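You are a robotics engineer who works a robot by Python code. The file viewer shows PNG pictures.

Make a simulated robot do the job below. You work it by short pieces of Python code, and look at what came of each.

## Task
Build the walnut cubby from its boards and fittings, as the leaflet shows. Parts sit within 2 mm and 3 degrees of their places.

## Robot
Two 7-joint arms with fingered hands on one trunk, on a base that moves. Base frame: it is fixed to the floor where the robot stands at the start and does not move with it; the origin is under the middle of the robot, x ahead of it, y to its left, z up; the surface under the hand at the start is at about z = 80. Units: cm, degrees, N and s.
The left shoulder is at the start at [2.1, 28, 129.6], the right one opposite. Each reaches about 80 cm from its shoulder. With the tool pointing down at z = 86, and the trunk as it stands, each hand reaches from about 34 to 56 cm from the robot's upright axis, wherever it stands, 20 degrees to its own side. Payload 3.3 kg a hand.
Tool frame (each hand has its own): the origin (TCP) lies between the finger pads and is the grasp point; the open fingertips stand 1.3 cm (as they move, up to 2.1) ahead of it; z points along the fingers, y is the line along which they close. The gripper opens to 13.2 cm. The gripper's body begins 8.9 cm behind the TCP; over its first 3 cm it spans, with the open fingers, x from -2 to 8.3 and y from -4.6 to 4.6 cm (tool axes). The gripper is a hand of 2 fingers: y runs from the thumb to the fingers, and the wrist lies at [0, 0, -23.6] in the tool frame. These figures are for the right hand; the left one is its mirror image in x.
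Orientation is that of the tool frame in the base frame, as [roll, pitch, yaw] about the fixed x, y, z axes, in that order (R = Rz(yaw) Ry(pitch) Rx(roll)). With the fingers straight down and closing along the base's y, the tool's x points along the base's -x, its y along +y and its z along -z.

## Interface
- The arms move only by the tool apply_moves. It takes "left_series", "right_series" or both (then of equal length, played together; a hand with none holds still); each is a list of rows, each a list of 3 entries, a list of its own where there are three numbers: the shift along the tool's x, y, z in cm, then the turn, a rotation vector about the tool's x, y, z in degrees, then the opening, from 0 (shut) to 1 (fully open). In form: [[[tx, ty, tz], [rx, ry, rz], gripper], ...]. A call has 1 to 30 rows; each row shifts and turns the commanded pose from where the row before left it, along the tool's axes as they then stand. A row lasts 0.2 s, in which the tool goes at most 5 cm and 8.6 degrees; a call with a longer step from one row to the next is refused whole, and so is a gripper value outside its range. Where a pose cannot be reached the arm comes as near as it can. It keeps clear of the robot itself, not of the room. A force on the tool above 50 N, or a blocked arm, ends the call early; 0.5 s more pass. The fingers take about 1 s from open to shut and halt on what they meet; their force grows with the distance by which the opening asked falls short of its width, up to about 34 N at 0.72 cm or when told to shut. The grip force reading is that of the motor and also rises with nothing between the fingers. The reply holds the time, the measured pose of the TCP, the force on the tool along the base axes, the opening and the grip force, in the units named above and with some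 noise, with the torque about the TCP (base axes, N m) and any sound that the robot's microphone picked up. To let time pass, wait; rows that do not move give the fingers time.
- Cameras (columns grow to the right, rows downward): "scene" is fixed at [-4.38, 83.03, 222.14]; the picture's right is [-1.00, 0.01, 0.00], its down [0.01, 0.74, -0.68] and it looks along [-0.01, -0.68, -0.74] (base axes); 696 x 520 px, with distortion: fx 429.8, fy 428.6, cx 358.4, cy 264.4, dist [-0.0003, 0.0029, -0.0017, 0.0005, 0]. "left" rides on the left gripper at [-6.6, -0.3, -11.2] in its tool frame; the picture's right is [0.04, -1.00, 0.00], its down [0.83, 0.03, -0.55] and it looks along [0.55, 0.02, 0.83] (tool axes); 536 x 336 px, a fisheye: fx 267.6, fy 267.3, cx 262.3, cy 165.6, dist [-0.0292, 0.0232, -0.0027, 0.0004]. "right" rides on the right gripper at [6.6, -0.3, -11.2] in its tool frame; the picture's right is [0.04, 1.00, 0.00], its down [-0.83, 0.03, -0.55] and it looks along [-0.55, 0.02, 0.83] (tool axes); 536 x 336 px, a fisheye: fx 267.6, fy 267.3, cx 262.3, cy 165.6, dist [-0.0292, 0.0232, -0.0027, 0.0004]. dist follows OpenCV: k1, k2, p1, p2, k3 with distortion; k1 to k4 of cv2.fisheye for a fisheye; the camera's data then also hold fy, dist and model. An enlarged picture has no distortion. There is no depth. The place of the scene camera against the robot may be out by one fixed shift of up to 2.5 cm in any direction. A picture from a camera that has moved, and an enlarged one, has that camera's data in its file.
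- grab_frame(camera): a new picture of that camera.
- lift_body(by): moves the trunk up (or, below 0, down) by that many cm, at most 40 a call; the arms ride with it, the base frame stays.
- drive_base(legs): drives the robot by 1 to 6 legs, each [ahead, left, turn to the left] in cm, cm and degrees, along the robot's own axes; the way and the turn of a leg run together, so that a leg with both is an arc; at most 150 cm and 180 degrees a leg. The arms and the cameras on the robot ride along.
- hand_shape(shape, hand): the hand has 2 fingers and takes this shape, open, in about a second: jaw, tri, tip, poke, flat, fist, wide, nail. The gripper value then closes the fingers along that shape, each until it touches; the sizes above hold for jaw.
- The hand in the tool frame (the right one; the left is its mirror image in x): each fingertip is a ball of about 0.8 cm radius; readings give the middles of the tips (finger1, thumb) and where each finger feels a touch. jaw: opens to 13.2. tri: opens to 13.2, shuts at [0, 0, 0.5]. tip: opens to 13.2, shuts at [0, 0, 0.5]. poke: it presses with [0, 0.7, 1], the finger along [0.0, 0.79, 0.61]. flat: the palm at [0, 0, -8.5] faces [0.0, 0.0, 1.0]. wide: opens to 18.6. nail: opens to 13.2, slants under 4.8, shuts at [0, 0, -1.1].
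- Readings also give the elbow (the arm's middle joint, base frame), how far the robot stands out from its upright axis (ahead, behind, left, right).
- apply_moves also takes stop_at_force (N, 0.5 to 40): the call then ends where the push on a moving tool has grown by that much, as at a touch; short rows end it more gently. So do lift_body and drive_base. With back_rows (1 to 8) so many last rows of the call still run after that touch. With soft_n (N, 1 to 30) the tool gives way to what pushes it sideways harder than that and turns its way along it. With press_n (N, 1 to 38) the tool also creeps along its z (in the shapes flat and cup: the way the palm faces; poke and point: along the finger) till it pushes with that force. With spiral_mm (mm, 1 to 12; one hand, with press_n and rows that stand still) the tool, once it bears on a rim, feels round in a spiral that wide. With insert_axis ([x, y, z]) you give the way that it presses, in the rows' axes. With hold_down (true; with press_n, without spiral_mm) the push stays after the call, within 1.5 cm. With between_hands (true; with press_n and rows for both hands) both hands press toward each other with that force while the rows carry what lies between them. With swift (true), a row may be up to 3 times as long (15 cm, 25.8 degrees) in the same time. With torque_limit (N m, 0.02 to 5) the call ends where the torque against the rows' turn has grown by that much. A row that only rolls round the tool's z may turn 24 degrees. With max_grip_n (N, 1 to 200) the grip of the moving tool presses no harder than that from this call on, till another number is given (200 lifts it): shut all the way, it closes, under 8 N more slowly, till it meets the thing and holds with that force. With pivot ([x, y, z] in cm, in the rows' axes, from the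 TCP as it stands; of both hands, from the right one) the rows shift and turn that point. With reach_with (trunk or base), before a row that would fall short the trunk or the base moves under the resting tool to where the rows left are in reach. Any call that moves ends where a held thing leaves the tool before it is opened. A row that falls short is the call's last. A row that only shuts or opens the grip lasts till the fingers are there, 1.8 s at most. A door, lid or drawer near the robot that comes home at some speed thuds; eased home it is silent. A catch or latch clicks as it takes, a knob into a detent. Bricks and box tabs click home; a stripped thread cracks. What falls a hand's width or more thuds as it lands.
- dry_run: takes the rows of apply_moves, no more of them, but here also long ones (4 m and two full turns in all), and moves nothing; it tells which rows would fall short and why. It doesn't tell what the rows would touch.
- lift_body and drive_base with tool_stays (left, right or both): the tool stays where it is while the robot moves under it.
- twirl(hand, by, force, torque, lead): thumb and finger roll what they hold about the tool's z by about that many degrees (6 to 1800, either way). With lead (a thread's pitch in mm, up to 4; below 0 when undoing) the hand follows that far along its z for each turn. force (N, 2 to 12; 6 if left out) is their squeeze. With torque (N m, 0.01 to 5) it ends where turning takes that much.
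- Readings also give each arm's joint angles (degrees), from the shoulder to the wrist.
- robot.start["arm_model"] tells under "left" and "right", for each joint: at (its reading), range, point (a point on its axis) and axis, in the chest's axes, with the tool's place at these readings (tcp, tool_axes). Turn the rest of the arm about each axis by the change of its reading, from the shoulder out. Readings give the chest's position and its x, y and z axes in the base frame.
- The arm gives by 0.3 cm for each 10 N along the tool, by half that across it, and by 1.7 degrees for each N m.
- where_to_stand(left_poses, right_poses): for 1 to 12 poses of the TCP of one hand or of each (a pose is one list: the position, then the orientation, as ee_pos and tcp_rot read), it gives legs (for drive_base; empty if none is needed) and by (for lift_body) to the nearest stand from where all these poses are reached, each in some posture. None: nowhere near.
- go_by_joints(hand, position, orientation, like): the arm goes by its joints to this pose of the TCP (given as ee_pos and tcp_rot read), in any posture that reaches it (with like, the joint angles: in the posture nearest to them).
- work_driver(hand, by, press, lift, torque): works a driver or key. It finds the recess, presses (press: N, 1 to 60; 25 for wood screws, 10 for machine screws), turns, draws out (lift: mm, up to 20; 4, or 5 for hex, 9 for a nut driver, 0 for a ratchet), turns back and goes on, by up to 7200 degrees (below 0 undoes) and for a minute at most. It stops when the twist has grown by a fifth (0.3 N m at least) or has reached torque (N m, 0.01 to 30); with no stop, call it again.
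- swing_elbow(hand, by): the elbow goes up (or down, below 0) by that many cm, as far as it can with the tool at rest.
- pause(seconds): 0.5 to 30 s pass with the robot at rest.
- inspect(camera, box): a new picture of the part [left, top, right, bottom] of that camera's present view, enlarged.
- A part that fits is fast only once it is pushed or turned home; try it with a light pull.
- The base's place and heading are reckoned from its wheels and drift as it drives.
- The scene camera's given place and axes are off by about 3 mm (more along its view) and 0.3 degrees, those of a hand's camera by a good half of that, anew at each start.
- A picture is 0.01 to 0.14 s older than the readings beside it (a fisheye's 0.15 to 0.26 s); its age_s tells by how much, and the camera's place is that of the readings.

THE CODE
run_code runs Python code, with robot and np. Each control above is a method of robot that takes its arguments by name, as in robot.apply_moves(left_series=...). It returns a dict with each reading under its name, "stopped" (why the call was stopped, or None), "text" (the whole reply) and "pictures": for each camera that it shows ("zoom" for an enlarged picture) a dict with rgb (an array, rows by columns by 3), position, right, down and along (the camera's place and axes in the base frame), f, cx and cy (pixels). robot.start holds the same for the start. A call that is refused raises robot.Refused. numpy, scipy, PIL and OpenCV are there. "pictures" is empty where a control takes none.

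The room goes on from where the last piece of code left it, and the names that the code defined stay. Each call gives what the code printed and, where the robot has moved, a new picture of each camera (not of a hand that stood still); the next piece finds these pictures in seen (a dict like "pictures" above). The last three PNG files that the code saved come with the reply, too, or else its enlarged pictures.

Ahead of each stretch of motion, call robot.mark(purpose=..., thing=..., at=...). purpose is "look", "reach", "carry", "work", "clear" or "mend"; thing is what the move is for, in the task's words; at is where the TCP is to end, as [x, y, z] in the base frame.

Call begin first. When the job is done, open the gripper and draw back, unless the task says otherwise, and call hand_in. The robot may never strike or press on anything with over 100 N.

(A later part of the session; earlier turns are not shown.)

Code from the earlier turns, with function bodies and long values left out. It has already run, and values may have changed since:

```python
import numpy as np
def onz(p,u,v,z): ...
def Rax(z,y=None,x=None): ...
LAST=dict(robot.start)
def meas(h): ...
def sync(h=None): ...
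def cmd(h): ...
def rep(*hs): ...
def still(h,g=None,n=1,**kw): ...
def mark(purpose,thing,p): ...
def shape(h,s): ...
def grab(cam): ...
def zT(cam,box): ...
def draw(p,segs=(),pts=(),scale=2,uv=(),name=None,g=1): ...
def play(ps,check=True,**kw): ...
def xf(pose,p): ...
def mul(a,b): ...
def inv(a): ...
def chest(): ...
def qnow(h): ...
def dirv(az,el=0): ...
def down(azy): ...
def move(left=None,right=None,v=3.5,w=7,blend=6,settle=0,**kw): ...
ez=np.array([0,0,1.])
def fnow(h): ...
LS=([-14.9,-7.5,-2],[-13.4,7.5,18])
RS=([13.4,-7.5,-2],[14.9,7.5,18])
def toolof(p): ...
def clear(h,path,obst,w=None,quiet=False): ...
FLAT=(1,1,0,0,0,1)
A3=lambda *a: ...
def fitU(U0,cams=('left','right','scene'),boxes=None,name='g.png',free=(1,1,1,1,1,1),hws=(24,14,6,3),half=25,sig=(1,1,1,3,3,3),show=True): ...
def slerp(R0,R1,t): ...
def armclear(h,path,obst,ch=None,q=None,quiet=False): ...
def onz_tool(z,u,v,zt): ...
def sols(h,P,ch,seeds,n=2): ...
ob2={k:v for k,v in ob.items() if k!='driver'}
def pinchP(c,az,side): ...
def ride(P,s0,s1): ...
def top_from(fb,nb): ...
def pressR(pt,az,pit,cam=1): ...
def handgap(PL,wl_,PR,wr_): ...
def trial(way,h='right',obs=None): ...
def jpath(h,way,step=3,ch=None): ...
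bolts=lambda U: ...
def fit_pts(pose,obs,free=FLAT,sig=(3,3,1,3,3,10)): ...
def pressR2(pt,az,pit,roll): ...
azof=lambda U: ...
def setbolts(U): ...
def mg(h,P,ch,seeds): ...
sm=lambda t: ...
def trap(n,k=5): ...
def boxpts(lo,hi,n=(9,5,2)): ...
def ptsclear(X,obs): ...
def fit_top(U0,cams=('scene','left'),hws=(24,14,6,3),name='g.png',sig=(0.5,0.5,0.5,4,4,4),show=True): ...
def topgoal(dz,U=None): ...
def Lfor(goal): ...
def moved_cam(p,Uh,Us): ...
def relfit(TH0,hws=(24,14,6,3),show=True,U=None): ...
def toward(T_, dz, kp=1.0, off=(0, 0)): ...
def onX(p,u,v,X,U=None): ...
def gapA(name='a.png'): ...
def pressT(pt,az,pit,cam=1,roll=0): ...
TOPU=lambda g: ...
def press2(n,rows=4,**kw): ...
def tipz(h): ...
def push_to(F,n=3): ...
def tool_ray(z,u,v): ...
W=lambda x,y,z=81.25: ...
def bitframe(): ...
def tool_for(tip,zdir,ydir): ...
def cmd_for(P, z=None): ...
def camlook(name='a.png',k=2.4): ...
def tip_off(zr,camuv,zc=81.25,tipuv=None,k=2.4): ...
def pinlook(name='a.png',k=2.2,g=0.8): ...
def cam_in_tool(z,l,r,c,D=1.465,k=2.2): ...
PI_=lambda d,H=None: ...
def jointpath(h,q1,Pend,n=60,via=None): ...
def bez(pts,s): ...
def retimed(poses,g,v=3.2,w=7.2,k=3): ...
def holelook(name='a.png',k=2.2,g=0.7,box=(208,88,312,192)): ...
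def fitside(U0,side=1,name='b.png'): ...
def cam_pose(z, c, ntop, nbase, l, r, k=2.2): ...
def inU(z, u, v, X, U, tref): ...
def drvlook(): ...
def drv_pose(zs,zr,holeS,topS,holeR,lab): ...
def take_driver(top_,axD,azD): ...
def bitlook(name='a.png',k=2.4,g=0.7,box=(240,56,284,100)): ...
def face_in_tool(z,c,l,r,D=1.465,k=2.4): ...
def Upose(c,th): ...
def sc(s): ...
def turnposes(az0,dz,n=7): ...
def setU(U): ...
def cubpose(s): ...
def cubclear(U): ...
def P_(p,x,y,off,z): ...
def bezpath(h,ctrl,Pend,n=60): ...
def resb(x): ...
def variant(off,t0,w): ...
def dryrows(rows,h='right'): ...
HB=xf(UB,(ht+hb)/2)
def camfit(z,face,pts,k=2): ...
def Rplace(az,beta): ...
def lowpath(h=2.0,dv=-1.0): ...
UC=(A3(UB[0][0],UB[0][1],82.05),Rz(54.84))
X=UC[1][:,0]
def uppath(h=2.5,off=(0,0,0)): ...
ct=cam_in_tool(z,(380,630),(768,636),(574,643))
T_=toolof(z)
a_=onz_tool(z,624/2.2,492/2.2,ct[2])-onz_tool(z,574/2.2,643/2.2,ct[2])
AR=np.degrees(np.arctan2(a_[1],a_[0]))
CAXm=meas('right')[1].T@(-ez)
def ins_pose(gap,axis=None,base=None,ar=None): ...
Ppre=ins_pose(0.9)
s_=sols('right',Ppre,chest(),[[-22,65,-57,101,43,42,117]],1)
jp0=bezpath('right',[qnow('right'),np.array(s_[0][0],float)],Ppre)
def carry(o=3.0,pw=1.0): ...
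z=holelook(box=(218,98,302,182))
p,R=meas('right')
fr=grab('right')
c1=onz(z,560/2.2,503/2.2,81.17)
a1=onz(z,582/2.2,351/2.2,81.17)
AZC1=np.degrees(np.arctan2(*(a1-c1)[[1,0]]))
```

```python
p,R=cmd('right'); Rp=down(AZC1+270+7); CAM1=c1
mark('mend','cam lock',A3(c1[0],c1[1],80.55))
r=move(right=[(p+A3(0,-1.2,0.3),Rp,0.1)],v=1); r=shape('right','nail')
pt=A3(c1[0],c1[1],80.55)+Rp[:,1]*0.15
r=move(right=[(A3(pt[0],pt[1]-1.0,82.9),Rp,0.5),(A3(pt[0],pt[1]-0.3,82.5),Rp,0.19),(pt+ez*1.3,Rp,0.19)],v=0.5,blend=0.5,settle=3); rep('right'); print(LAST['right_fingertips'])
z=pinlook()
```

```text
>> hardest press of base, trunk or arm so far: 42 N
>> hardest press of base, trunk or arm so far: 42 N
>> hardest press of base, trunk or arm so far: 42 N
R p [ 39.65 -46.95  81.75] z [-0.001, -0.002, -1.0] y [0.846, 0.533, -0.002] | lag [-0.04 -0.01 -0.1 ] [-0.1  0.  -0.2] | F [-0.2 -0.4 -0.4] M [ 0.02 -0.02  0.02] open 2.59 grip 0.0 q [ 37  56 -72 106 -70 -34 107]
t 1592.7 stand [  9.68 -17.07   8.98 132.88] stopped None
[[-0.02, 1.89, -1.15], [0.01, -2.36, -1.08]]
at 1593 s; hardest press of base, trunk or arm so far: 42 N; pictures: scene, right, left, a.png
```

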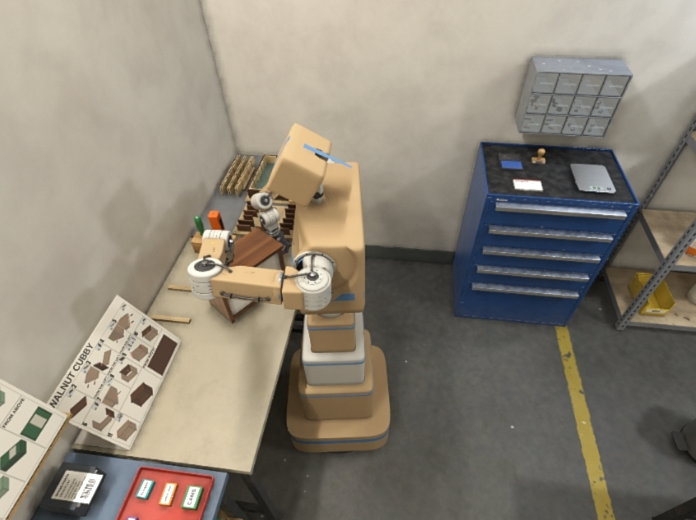

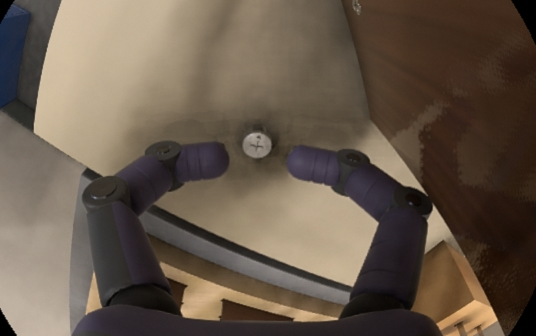

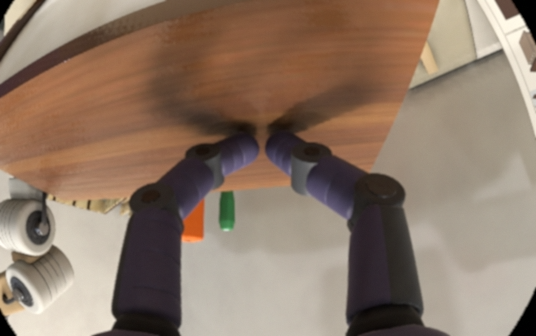

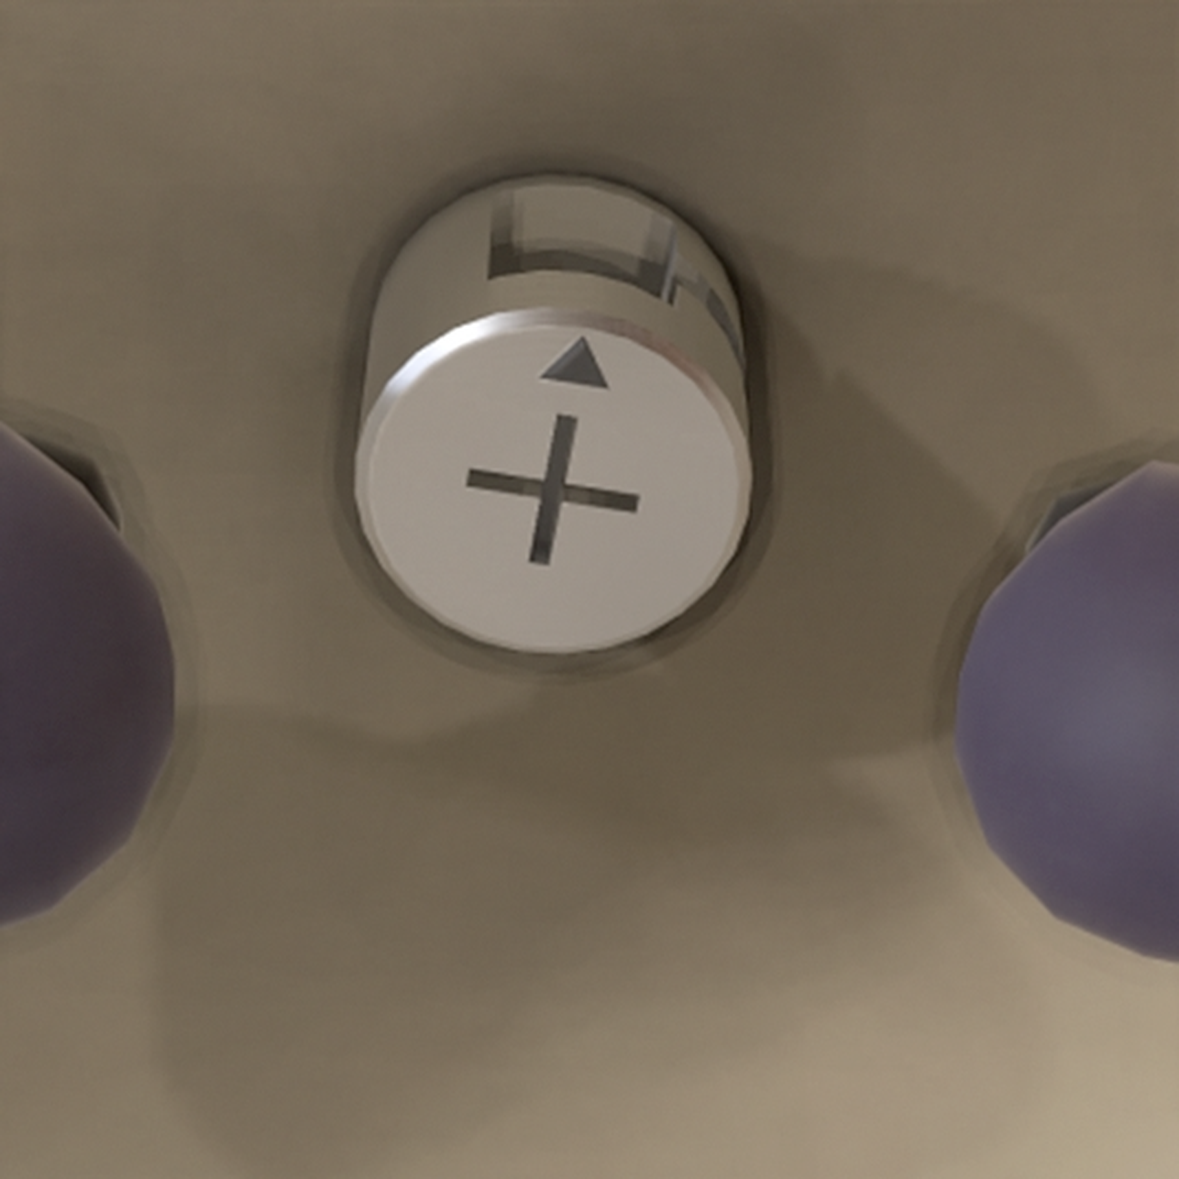

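```python
ct=cam_in_tool(z,(355,482),(752,490),(553,491)); T_=toolof(z); print(ct,xf(T_,ct),T_[0],'finger mid',onz_tool(z,566/2.2,707/2.2,-1.1))
p,R=cmd('right'); d=R@(ct-A3(-0.03,-0.19,-0.78)); print(d)
r=move(right=[(p+A3(d[0],d[1],d[2]*0.5),R),(p+d,R)],v=0.45,blend=0.5,settle=3); rep('right'); print(LAST['right_fingertips'],LAST.get('right_touch'))
z=pinlook()
```

```text
[-0.09 -0.24  0.42] [ 39.5  -47.02  81.29] [ 39.65 -46.82  81.71] finger mid [-0.05 -0.18 -1.1 ]
[-0.01 -0.08 -1.2 ]
>> hardest press of base, trunk or arm so far: 42 N
R p [ 39.66 -47.07  80.48] z [-0.001, -0.002, -1.0] y [0.846, 0.533, -0.002] | lag [-0.01 -0.05 -0.17] [-0.1  0.  -0.2] | F [-0.6 -0.9  0.8] M [ 0.   -0.03 -0.02] open 2.59 grip 0.1 q [ 36  55 -72 104 -67 -34 104]
t 1594.5 stand [  9.68 -17.07   8.98 132.88] stopped None
[[0.02, 2.06, -1.06], [-0.05, -2.1, -1.11]] None
at 1595 s; hardest press of base, trunk or arm so far: 42 N; pictures: scene, right, a.png
```

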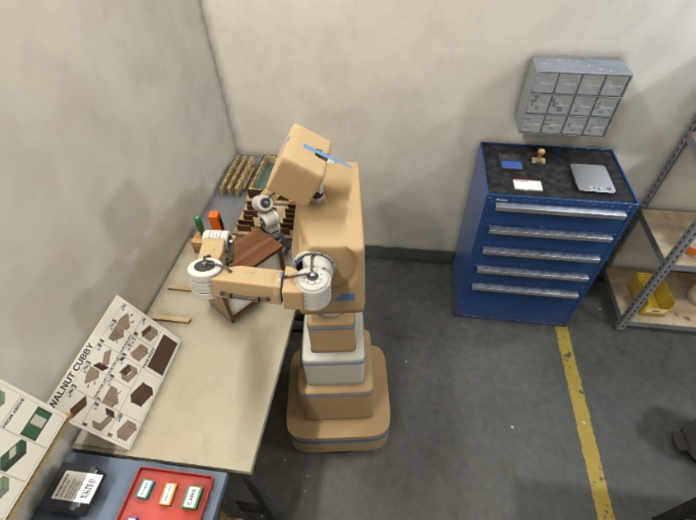

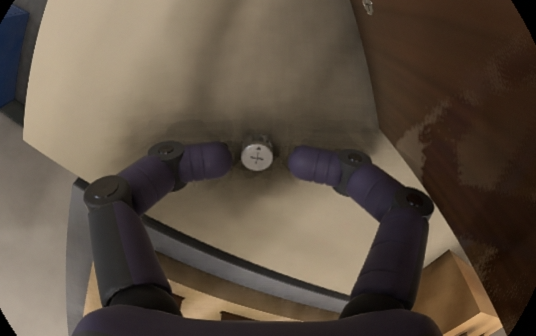

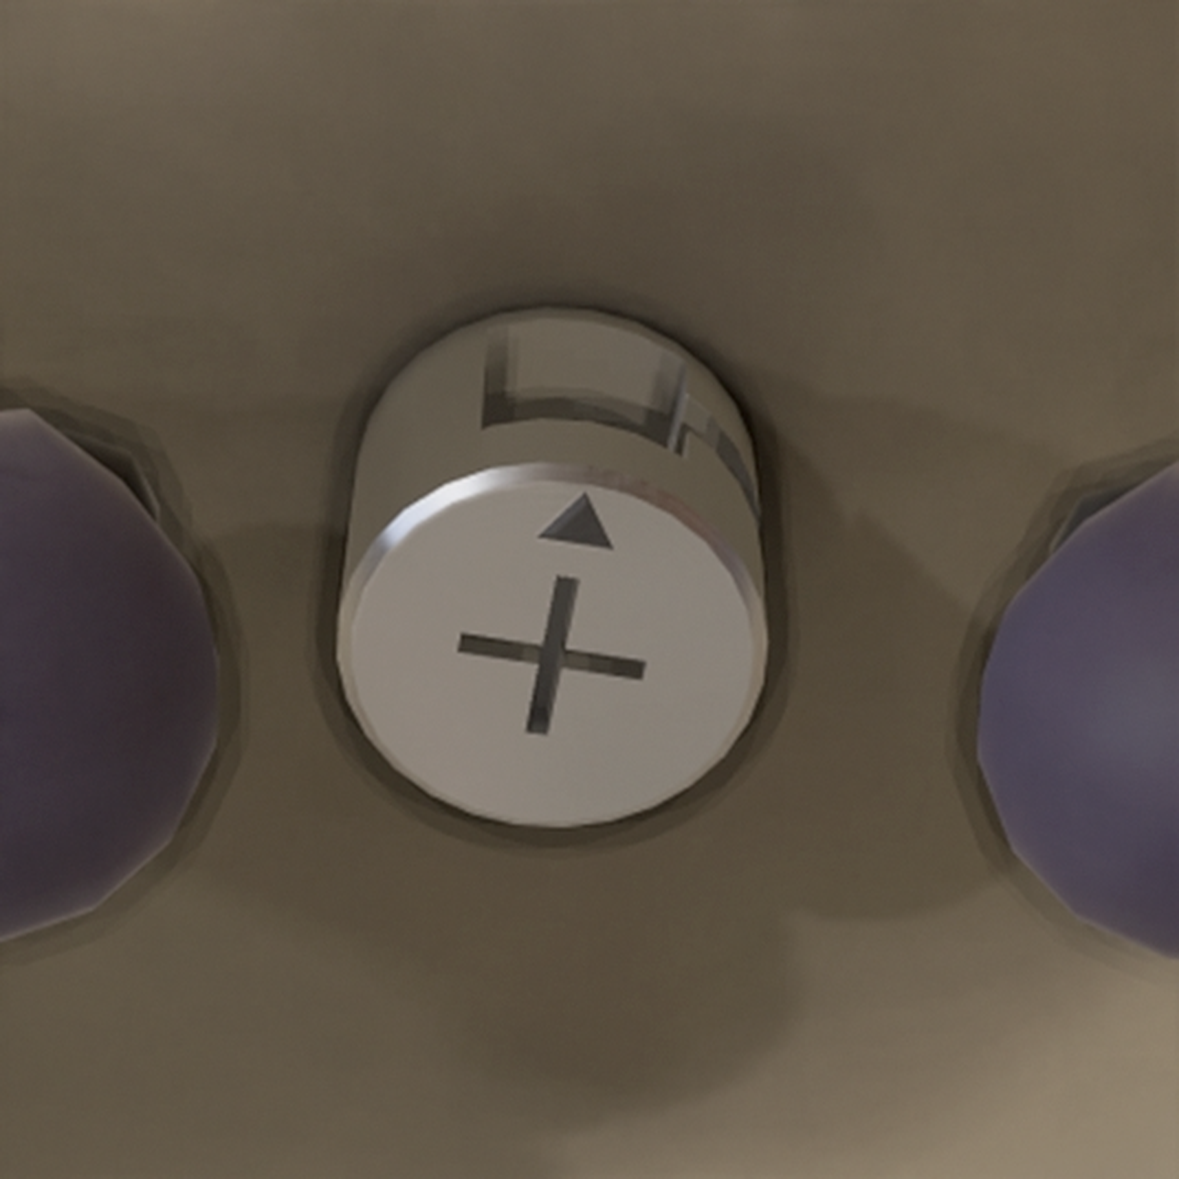

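```python
ct=cam_in_tool(z,(336,648),(768,655),(552,657)); print(ct)
a_=onz_tool(z,585/2.2,492/2.2,ct[2])-onz_tool(z,552/2.2,657/2.2,ct[2]); AR=np.degrees(np.arctan2(a_[1],a_[0])); print('arrow in tool',AR)
CAXm=A3(0,0,1); Ppre=ins_pose(1.0,base=A3(-0.03,-0.2,0.5)); s_=sols('right',Ppre,chest(),[[-22,65,-57,101,43,42,117]],1); print(Ppre[0],s_)
jp0=bezpath('right',[qnow('right'),np.array(s_[0][0],float)],Ppre)
rr=retimed(carry(3),0.19,w=7.5); print(len(rr)); clear('right',rr[1:],ob2,w=1.1); armclear('right',rr,ob2); print(dryrows(rr))
r=still('right',0,2,max_grip_n=4); rep('right'); print(LAST['right_fingertips'],LAST.get('right_touch'))
z=pinlook()
```

```text
[-0.01 -0.23 -0.85]
arrow in tool 8.041967467444808
[ 38.15 -40.06  97.82] [([-24, 65, -54, 100, 43, 44, 124], 41, 17)]
18
right {'table': (0.4, 0, [0.0, -1.4, 0.5]), 'bot': (4.5, 0, [0.0, 3.2, -2.5]), 'B': (0.1, 16, [0.0, 1.4, 0.5]), 'panel': (5.2, 16, [0.0, -2.7, -1.5]), 'top': (1.2, 16, [0.0, 1.4, 0.5])}
right arm {'B': (2.7, 0), 'top': (1.7, 0)}
every row is in reach
>> hardest press of base, trunk or arm so far: 42 N
R p [ 39.73 -46.95  80.55] z [-0.001, -0.002, -1.0] y [0.846, 0.533, -0.002] | lag [ 0.06  0.07 -0.1 ] [-0.1  0.  -0.2] | F [-0.1  0.7  1.5] M [-0.    0.02 -0.01] open 1.02 grip 3.9 q [ 36  55 -72 104 -67 -34 104]
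t 1595.9 stand [  9.68 -17.07   8.98 132.89] stopped None
[[0.0, 1.12, -1.24], [0.03, -1.39, -1.24]] [[0.12, 0.48, -0.49], [-0.09, -0.78, -0.59]]
at 1596 s; hardest press of base, trunk or arm so far: 42 N; pictures: scene, right, a.png
```

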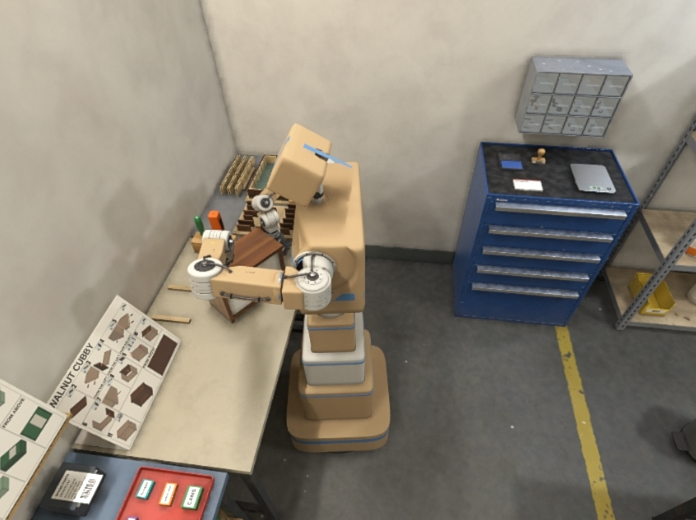

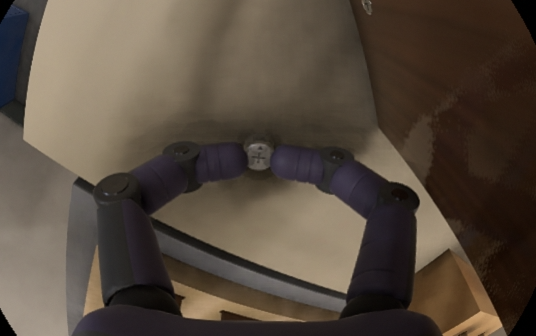

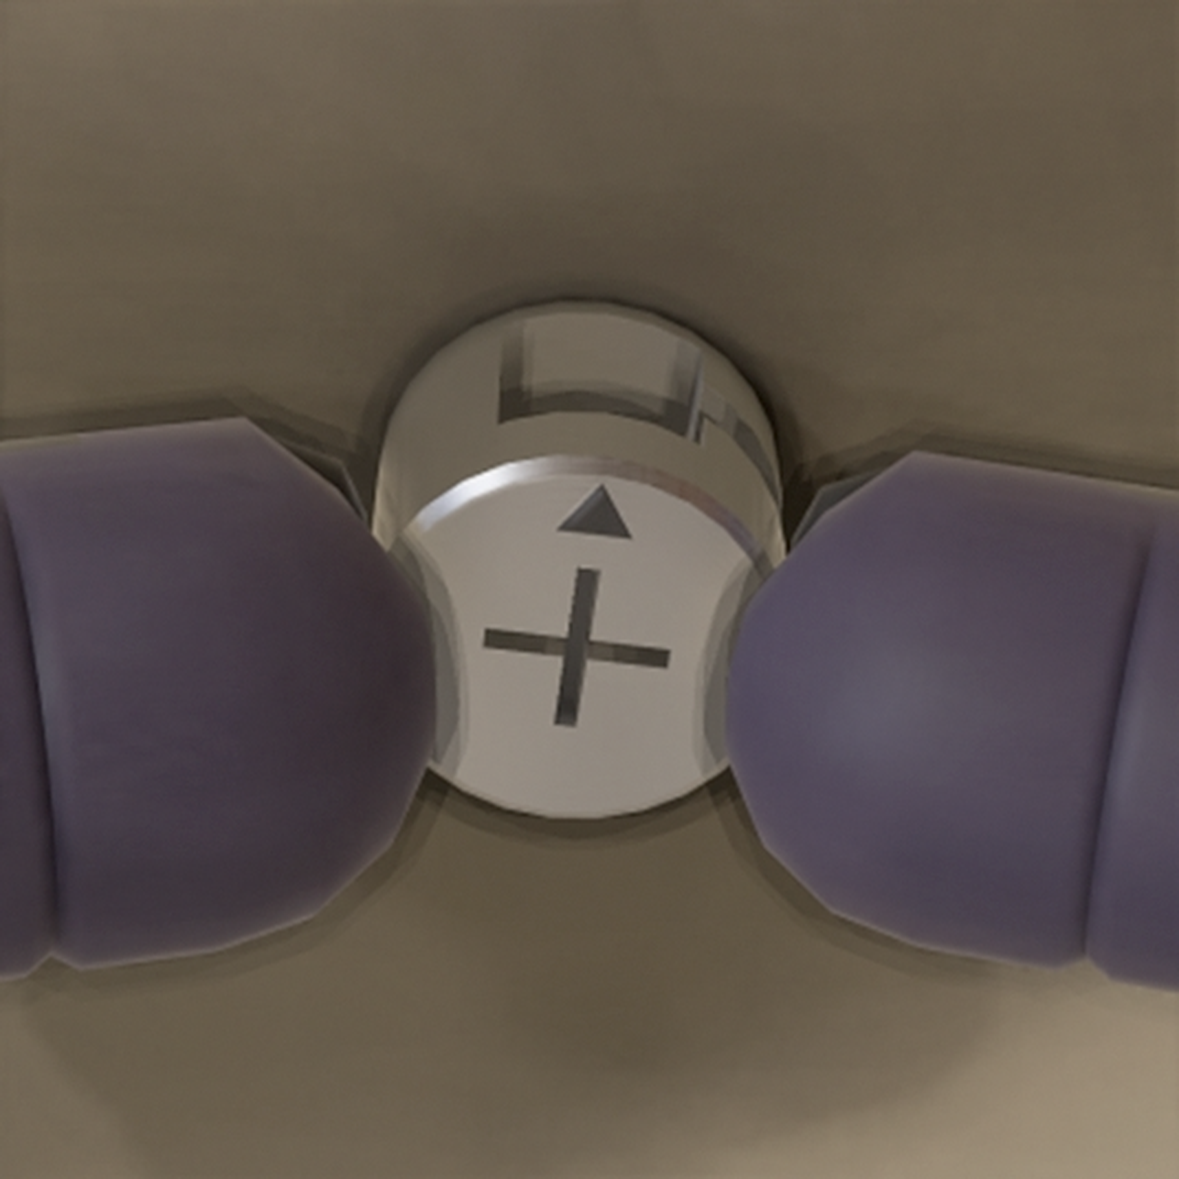

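```python
p,R=cmd('right'); mark('carry','cam lock',Ppre[0])
r=play({'right':[(p+ez*d,R,0) for d in(0.4,1.0,1.4,1.4)]},check=False); rep('right'); print(LAST['right_fingertips'],LAST.get('right_touch'))
z=pinlook()
```

```text
>> hardest press of base, trunk or arm so far: 42 N
R p [ 39.62 -46.9   82.03] z [0.001, -0.001, -1.0] y [0.846, 0.533, 0.0] | lag [-0.05  0.11 -0.02] [-0.1 -0.1 -0.2] | F [-0.6 -0.7  0.4] M [0.02 0.01 0.  ] open 0.82 grip 3.9 q [ 37  56 -71 107 -70 -34 107]
t 1596.9 stand [  9.68 -17.07   8.98 132.88] stopped None
[[-0.04, 1.11, -1.05], [-0.06, -1.41, -1.11]] [[0.05, 0.55, -0.43], [-0.13, -0.81, -0.4]]
at 1597 s; hardest press of base, trunk or arm so far: 42 N; pictures: scene, right, a.png
```

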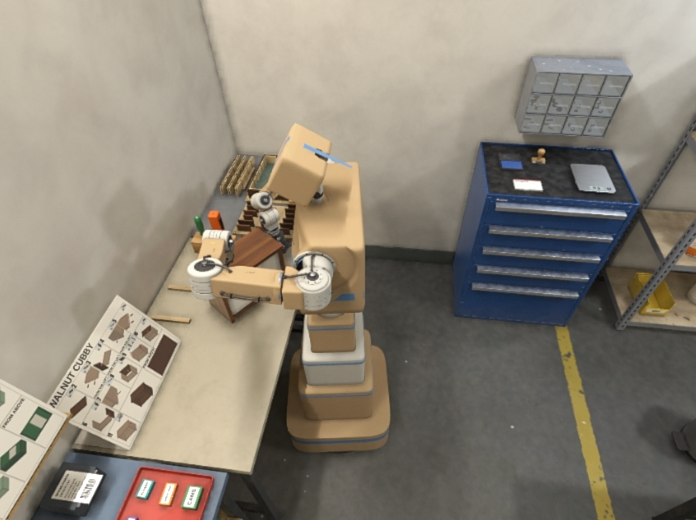

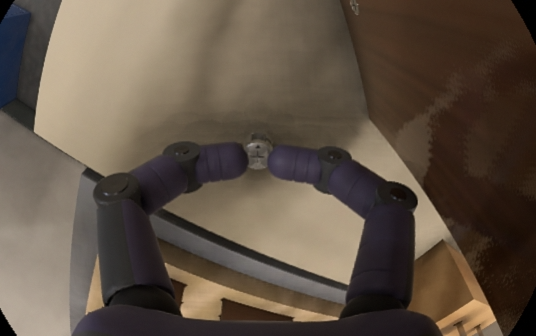

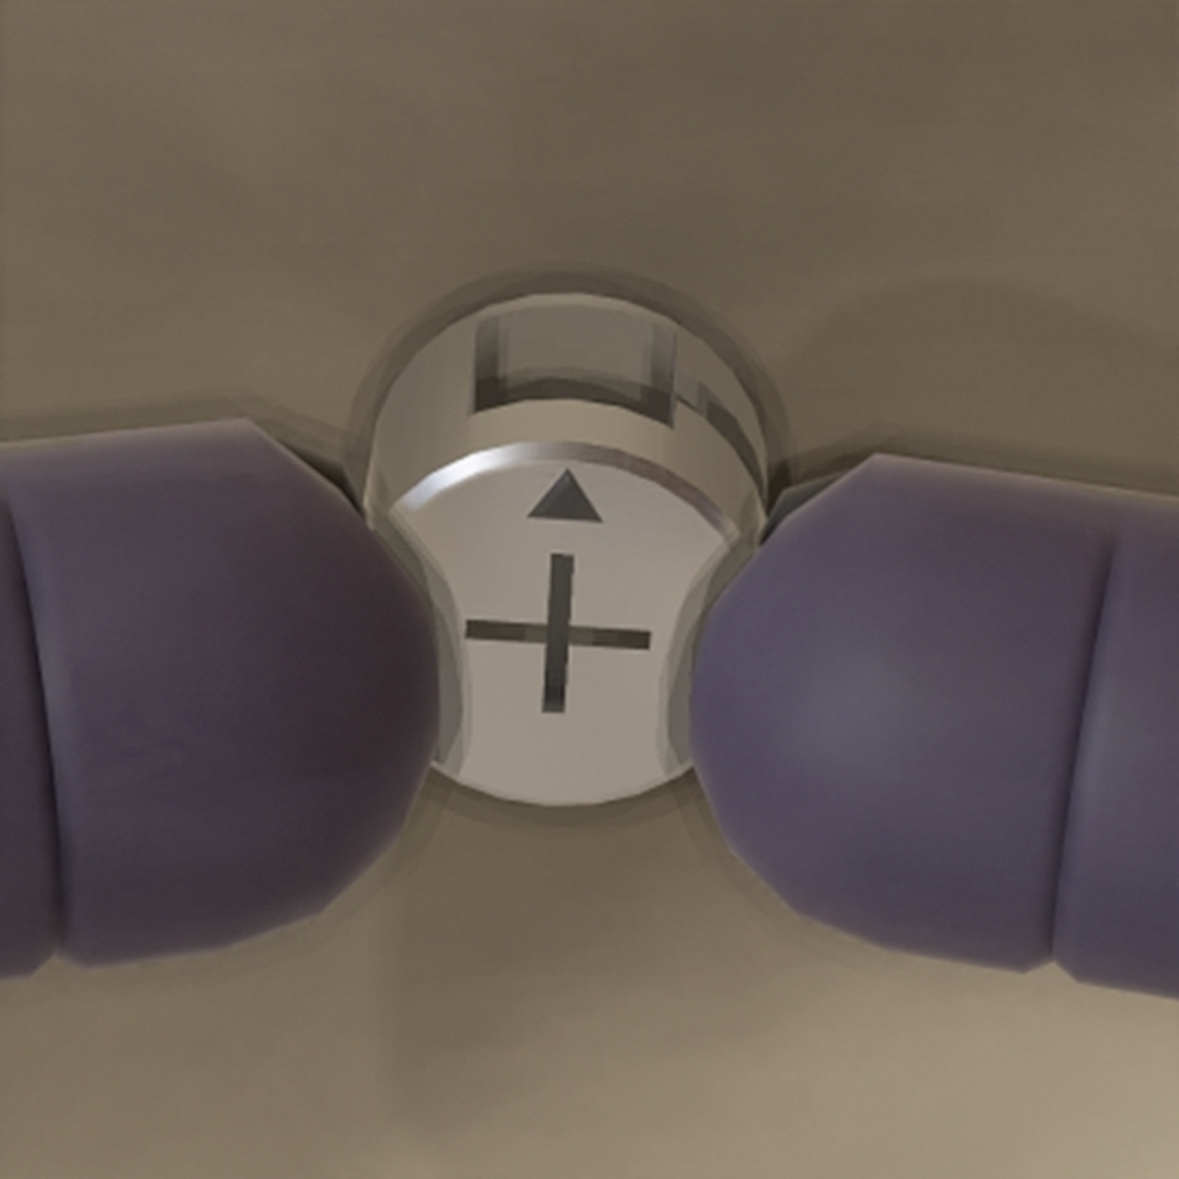

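```python
CF,CAX=cam_pose(z,(558,634),(564,441),(568,292),(466,629),(650,640))
a_=onz_tool(z,568/2.2,468/2.2,CF[2])-onz_tool(z,558/2.2,634/2.2,CF[2]); AR=np.degrees(np.arctan2(a_[1],a_[0])); print('arrow',AR)
CB=CF+A3(0.01,0,1.13); Ppre=ins_pose(1.1,axis=A3(0.015,0,1),base=CB)
jp0=bezpath('right',[qnow('right'),np.array([-24,65,-54,100,43,44,130.])],Ppre)
rr=retimed(carry(3),0,w=7.3); print(len(rr),dryrows(rr))
r=play({'right':rr+[rr[-1]]*2}); rep('right'); print(LAST['right_fingertips'],LAST.get('right_touch'),fnow('left'))
z=holelook(box=(213,98,307,192))
```

```text
face [-0.1  -0.21 -0.56] rim [ 0.73 -0.    0.05] axis [0.04 0.   1.  ]
arrow 1.3248275494686628
19 every row is in reach
>> heard: thud
>> hardest press of base, trunk or arm so far: 42 N
>> stopped in row 13 (right hand): the held thing left the tool; the commanded pose is now the measured one
R p [ 36.82 -44.91  93.41] z [0.188, 0.783, -0.593] y [0.959, -0.276, -0.059] | lag [0. 0. 0.] [0. 0. 0.] | F [-0.3  0.5  0.4] M [-0.03  0.02  0.  ] open 0.0 grip 3.3 q [  6  90 -69 113   1  26 129]
t 1599.9 stand [  9.67 -17.07   8.98 132.88] stopped stopped in row 13 (right hand): the held thing left the tool; the commanded pose is now the measured one
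[[-0.03, 0.56, -0.97], [0.02, -0.85, -1.09]] None [-2.64  1.68 22.3 ]
at 1600 s; hardest press of base, trunk or arm so far: 42 N; pictures: scene, right, a.png
```

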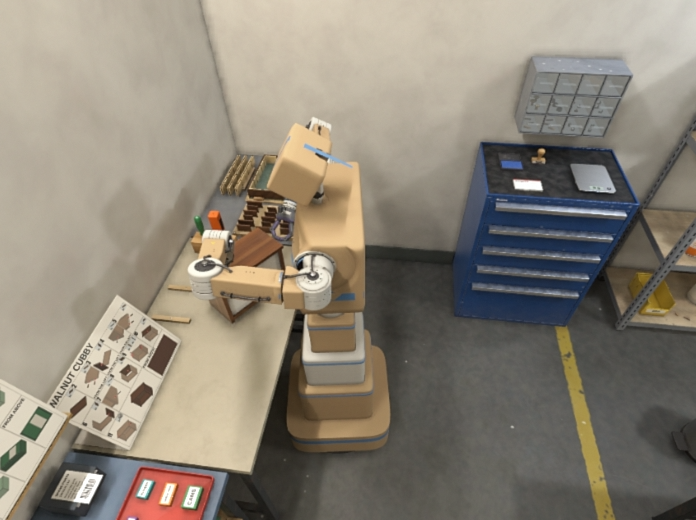

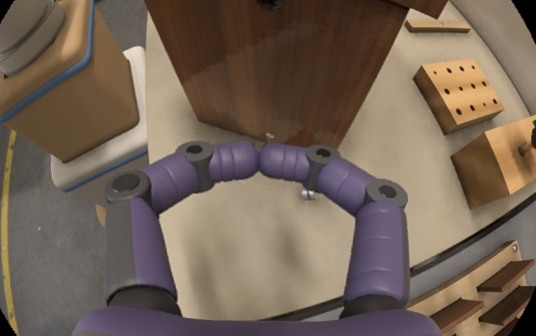

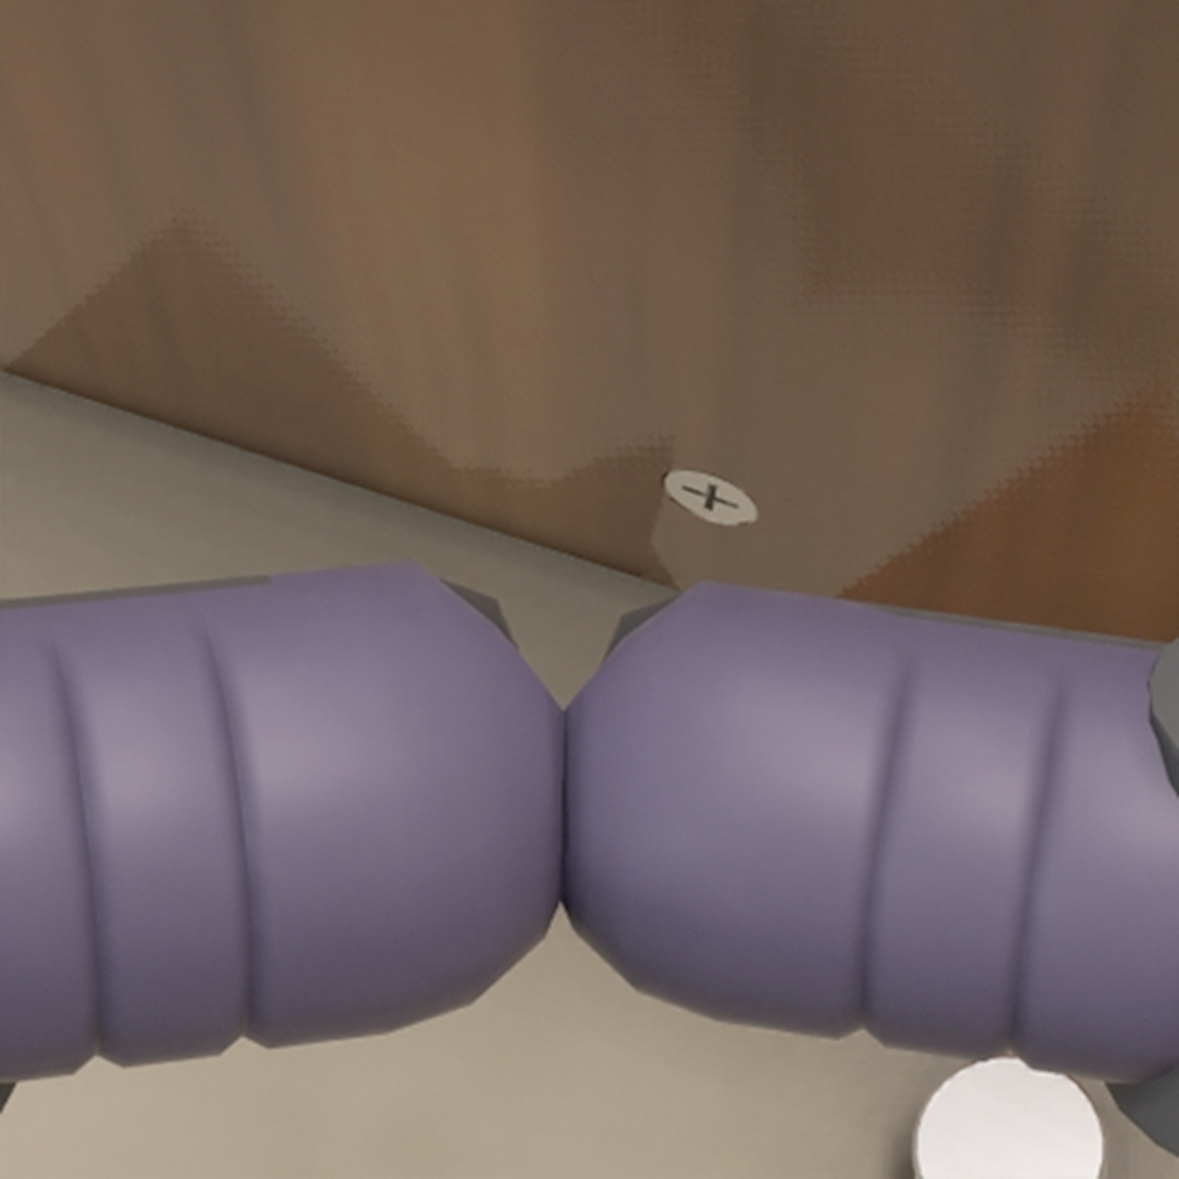

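```python
fr=grab('right'); draw(fr,scale=3,name='b.png',g=0.8)
zc=zT('right',[288,172,328,212]); draw(zc,scale=2,name='a.png',g=0.8); print(onz(fr,307,194,80.7))
```

```text
[ 40.76 -45.1   80.7 ]
at 1600 s; hardest press of base, trunk or arm so far: 42 N; pictures: b.png, a.png
```

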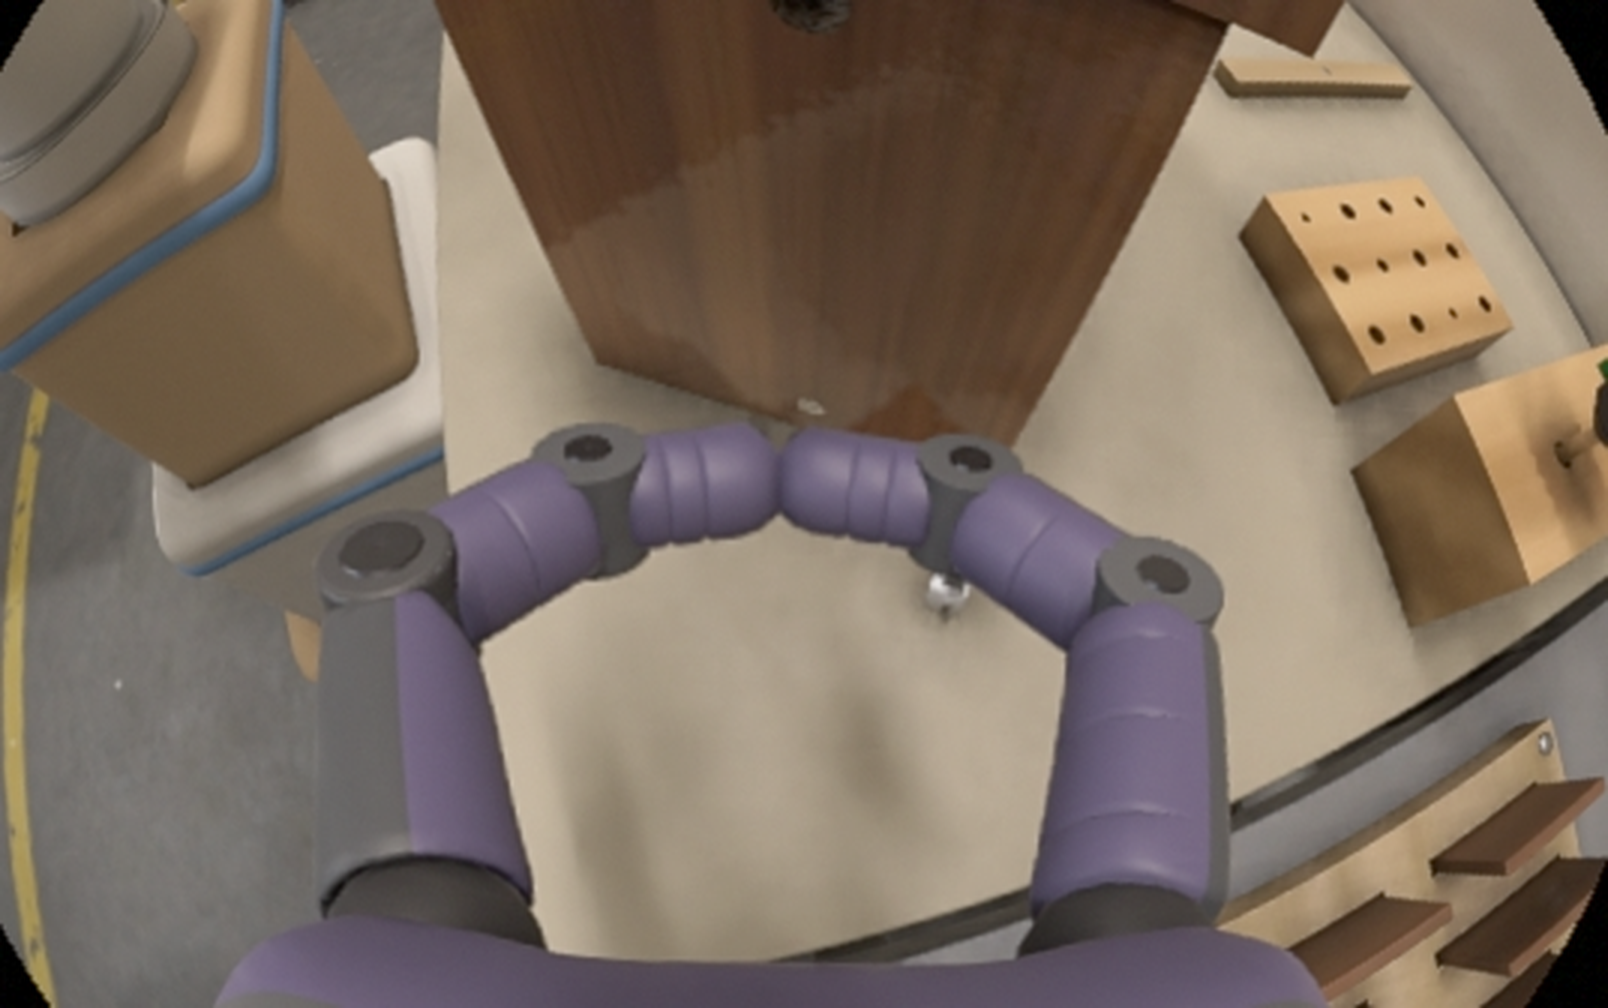

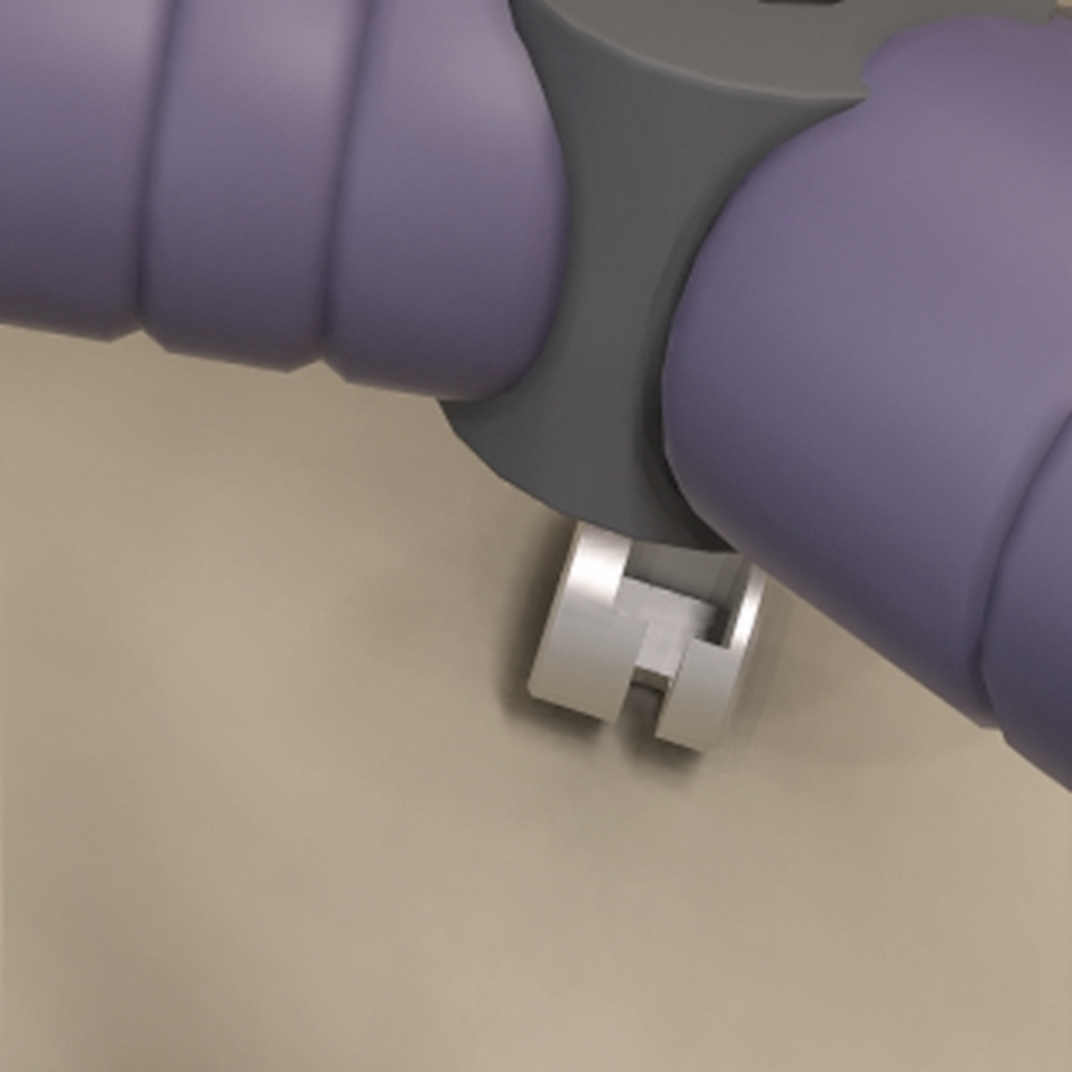

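```python
ea,eb=onz(zc,531/2,693/2,80.78),onz(zc,706/2,752/2,80.78); axc=(eb-ea)/np.linalg.norm(eb-ea); AZX=np.degrees(np.arctan2(axc[1],axc[0]))
nrm=dirv(AZX+90); fc=ea+nrm*0.73; print(ea,eb,np.linalg.norm(eb-ea),AZX,fc,(fc-UC[0])@UC[1])
for sh in(0,3,4,5):
    U_=(UC[0]+X*sh,UC[1]); o=dict(ob2); 
    for k in('bot','A','B','panel','top'): o[k]=(U_,ob2[k][1])
    Rl1=down(AZX+90); P1=(A3(*(fc+axc*0.35)[:2],81.5),Rl1); c=clear('right',[P1+(0.2,)],o,quiet=True)
    print(sh,{k:v[0] for k,v in c.items() if v[0]<4},{k:round(v,1) for k,v in cubclear(U_).items()})
```

```text
[ 40.59 -45.96  80.78] [ 41.52 -46.59  80.78] 1.125399928724993 -34.30930065185669 [ 41.   -45.35  80.78] [-19.08  -6.58  -1.27]
0 {'table': 0.1, 'bot': 1.3, 'B': -1.1, 'top': -1.3} {'cam': 8.0, 'holder': 7.7, 'bat1': 5.3, 'bat2': 8.7, 'stand': 15.3, 'edge': np.float64(6.5)}
3 {'table': 0.1, 'B': 1.5, 'top': 1.7} {'cam': 5.0, 'holder': 7.7, 'bat1': 5.3, 'bat2': 5.8, 'stand': 15.3, 'edge': np.float64(8.2)}
4 {'table': 0.1, 'B': 2.5, 'top': 2.7} {'cam': 4.0, 'holder': 7.7, 'bat1': 5.3, 'bat2': 4.8, 'stand': 15.3, 'edge': np.float64(8.8)}
5 {'table': 0.1, 'B': 3.5, 'top': 3.7} {'cam': 3.0, 'holder': 7.7, 'bat1': 5.3, 'bat2': 3.8, 'stand': 15.3, 'edge': np.float64(9.4)}
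at 1600 s; hardest press of base, trunk or arm so far: 42 N; pictures: none, as the robot has not moved
```

```python
sync('right'); p,R=cmd('right'); Rpu=Rax(X*np.cos(np.radians(38))-ez*np.sin(np.radians(38)),y=-UC[1][:,1])
pw=xf(UC,[-14.9,0,9.5]); pl,Rl=meas('left')
wayR=[(pw-X*3.0+ez*0.6,Rpu),(pw-X*0.9,Rpu)]; print(trial(wayR+[(pw+X*4.6,Rpu)]))
mark('mend','cubby',pw+X*4.6)
r=move(left=[(pl+ez*2.0,Rl)],right=wayR,v=2,blend=1.5); sync('left')
r=move(right=[(pw+X*4.6,Rpu)],v=0.5,stop_at_force=16); rep('right'); rep('left')
```

```text
(7, 'every row is in reach', {'B': (-1.1, 6), 'panel': (1.1, 6), 'top': (0.3, 5)})
>> hardest press of base, trunk or arm so far: 42 N
>> hardest press of base, trunk or arm so far: 42 N
R p [ 40.56 -34.65  91.55] z [0.448, 0.646, -0.618] y [0.822, -0.569, 0.001] | lag [-0.12 -0.26  0.  ] [-0.2  0.1  0.5] | F [-3.1 -3.8  1.1] M [-0.01 -0.02 -0.01] open 0.0 grip 4.2 q [  6  72 -71 126  11 -16 129]
t 1605.1 stand [  9.68 -17.07   8.98 133.08] stopped None
L p [ 51.46 -18.31 103.94] z [0.385, -0.355, -0.852] y [-0.683, -0.731, -0.004] | lag [ 0.01 -0.04 -0.03] [0. 0. 0.] | F [ 0.5 -0.3 -0.4] M [ 0.    0.   -0.02] open 0.27 grip 0.1 q [  95   -2 -102   92  -54  -17   39]
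t 1605.1 stand [  9.68 -17.07   8.98 133.08] stopped None
at 1605 s; hardest press of base, trunk or arm so far: 42 N; pictures: scene, right, left
```

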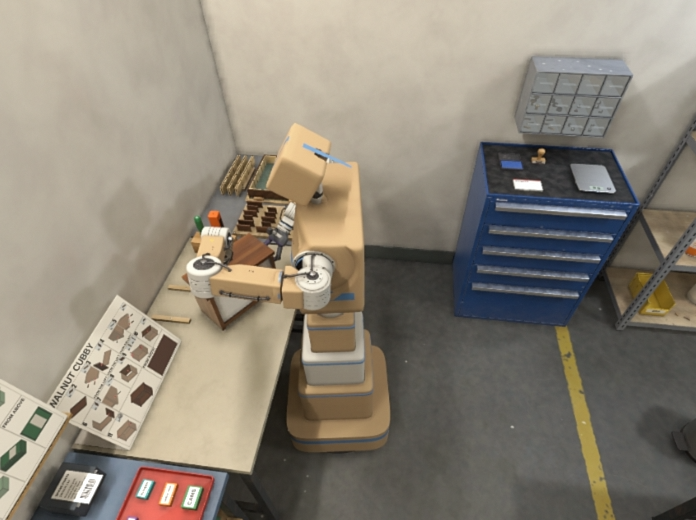

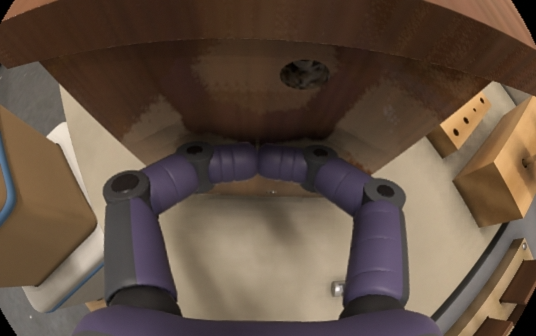

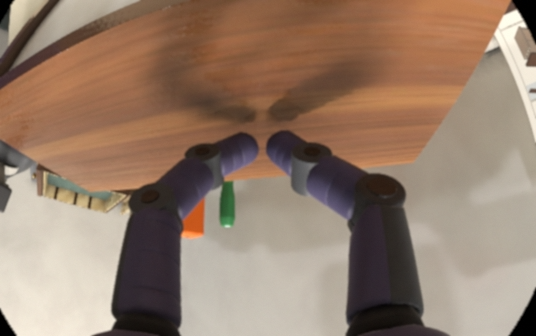

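```python
UC,pics=fitU((UC[0]+X*4.5,UC[1]),cams=('left','scene'),boxes=(LS,RS,TOPU(0)),free=FLAT,hws=(14,8,5,3)); setU(UC); X=UC[1][:,0]
TH=np.degrees(np.arctan2(X[1],X[0])); print(UC[0],TH)
Rl1=down(AZX+90); P1=(A3(*(fc+axc*0.35)[:2],81.5),Rl1); PA=(P1[0]+ez*2.3,Rl1)
p,R=cmd('right')
w1=[(p-X*6+ez*0.3,R)]
w2=[(A3(39.5,-45.5,89),slerp(R,Rl1,0.6),0.3),(PA[0]+ez*2,Rl1,0.22),PA+(0.21,)]
print(trial([w1[0]+(1.0,)]+w2)); print(sols('right',P1,chest(),[[50,55,-90,100,-50,-20,80]],1))
```

```text
fit: d [0.25 0.05 0.   0.   0.   0.1 ] inliers 240/261
[ 49.45 -22.24  82.05] 54.93777915548865
(22, 'every row is in reach', {'table': (2.4, 21), 'B': (-0.8, 0)})
[([66, 50, -112, 104, -53, -24, 92], 31, 17)]
at 1605 s; hardest press of base, trunk or arm so far: 42 N; pictures: scene, g.png
```

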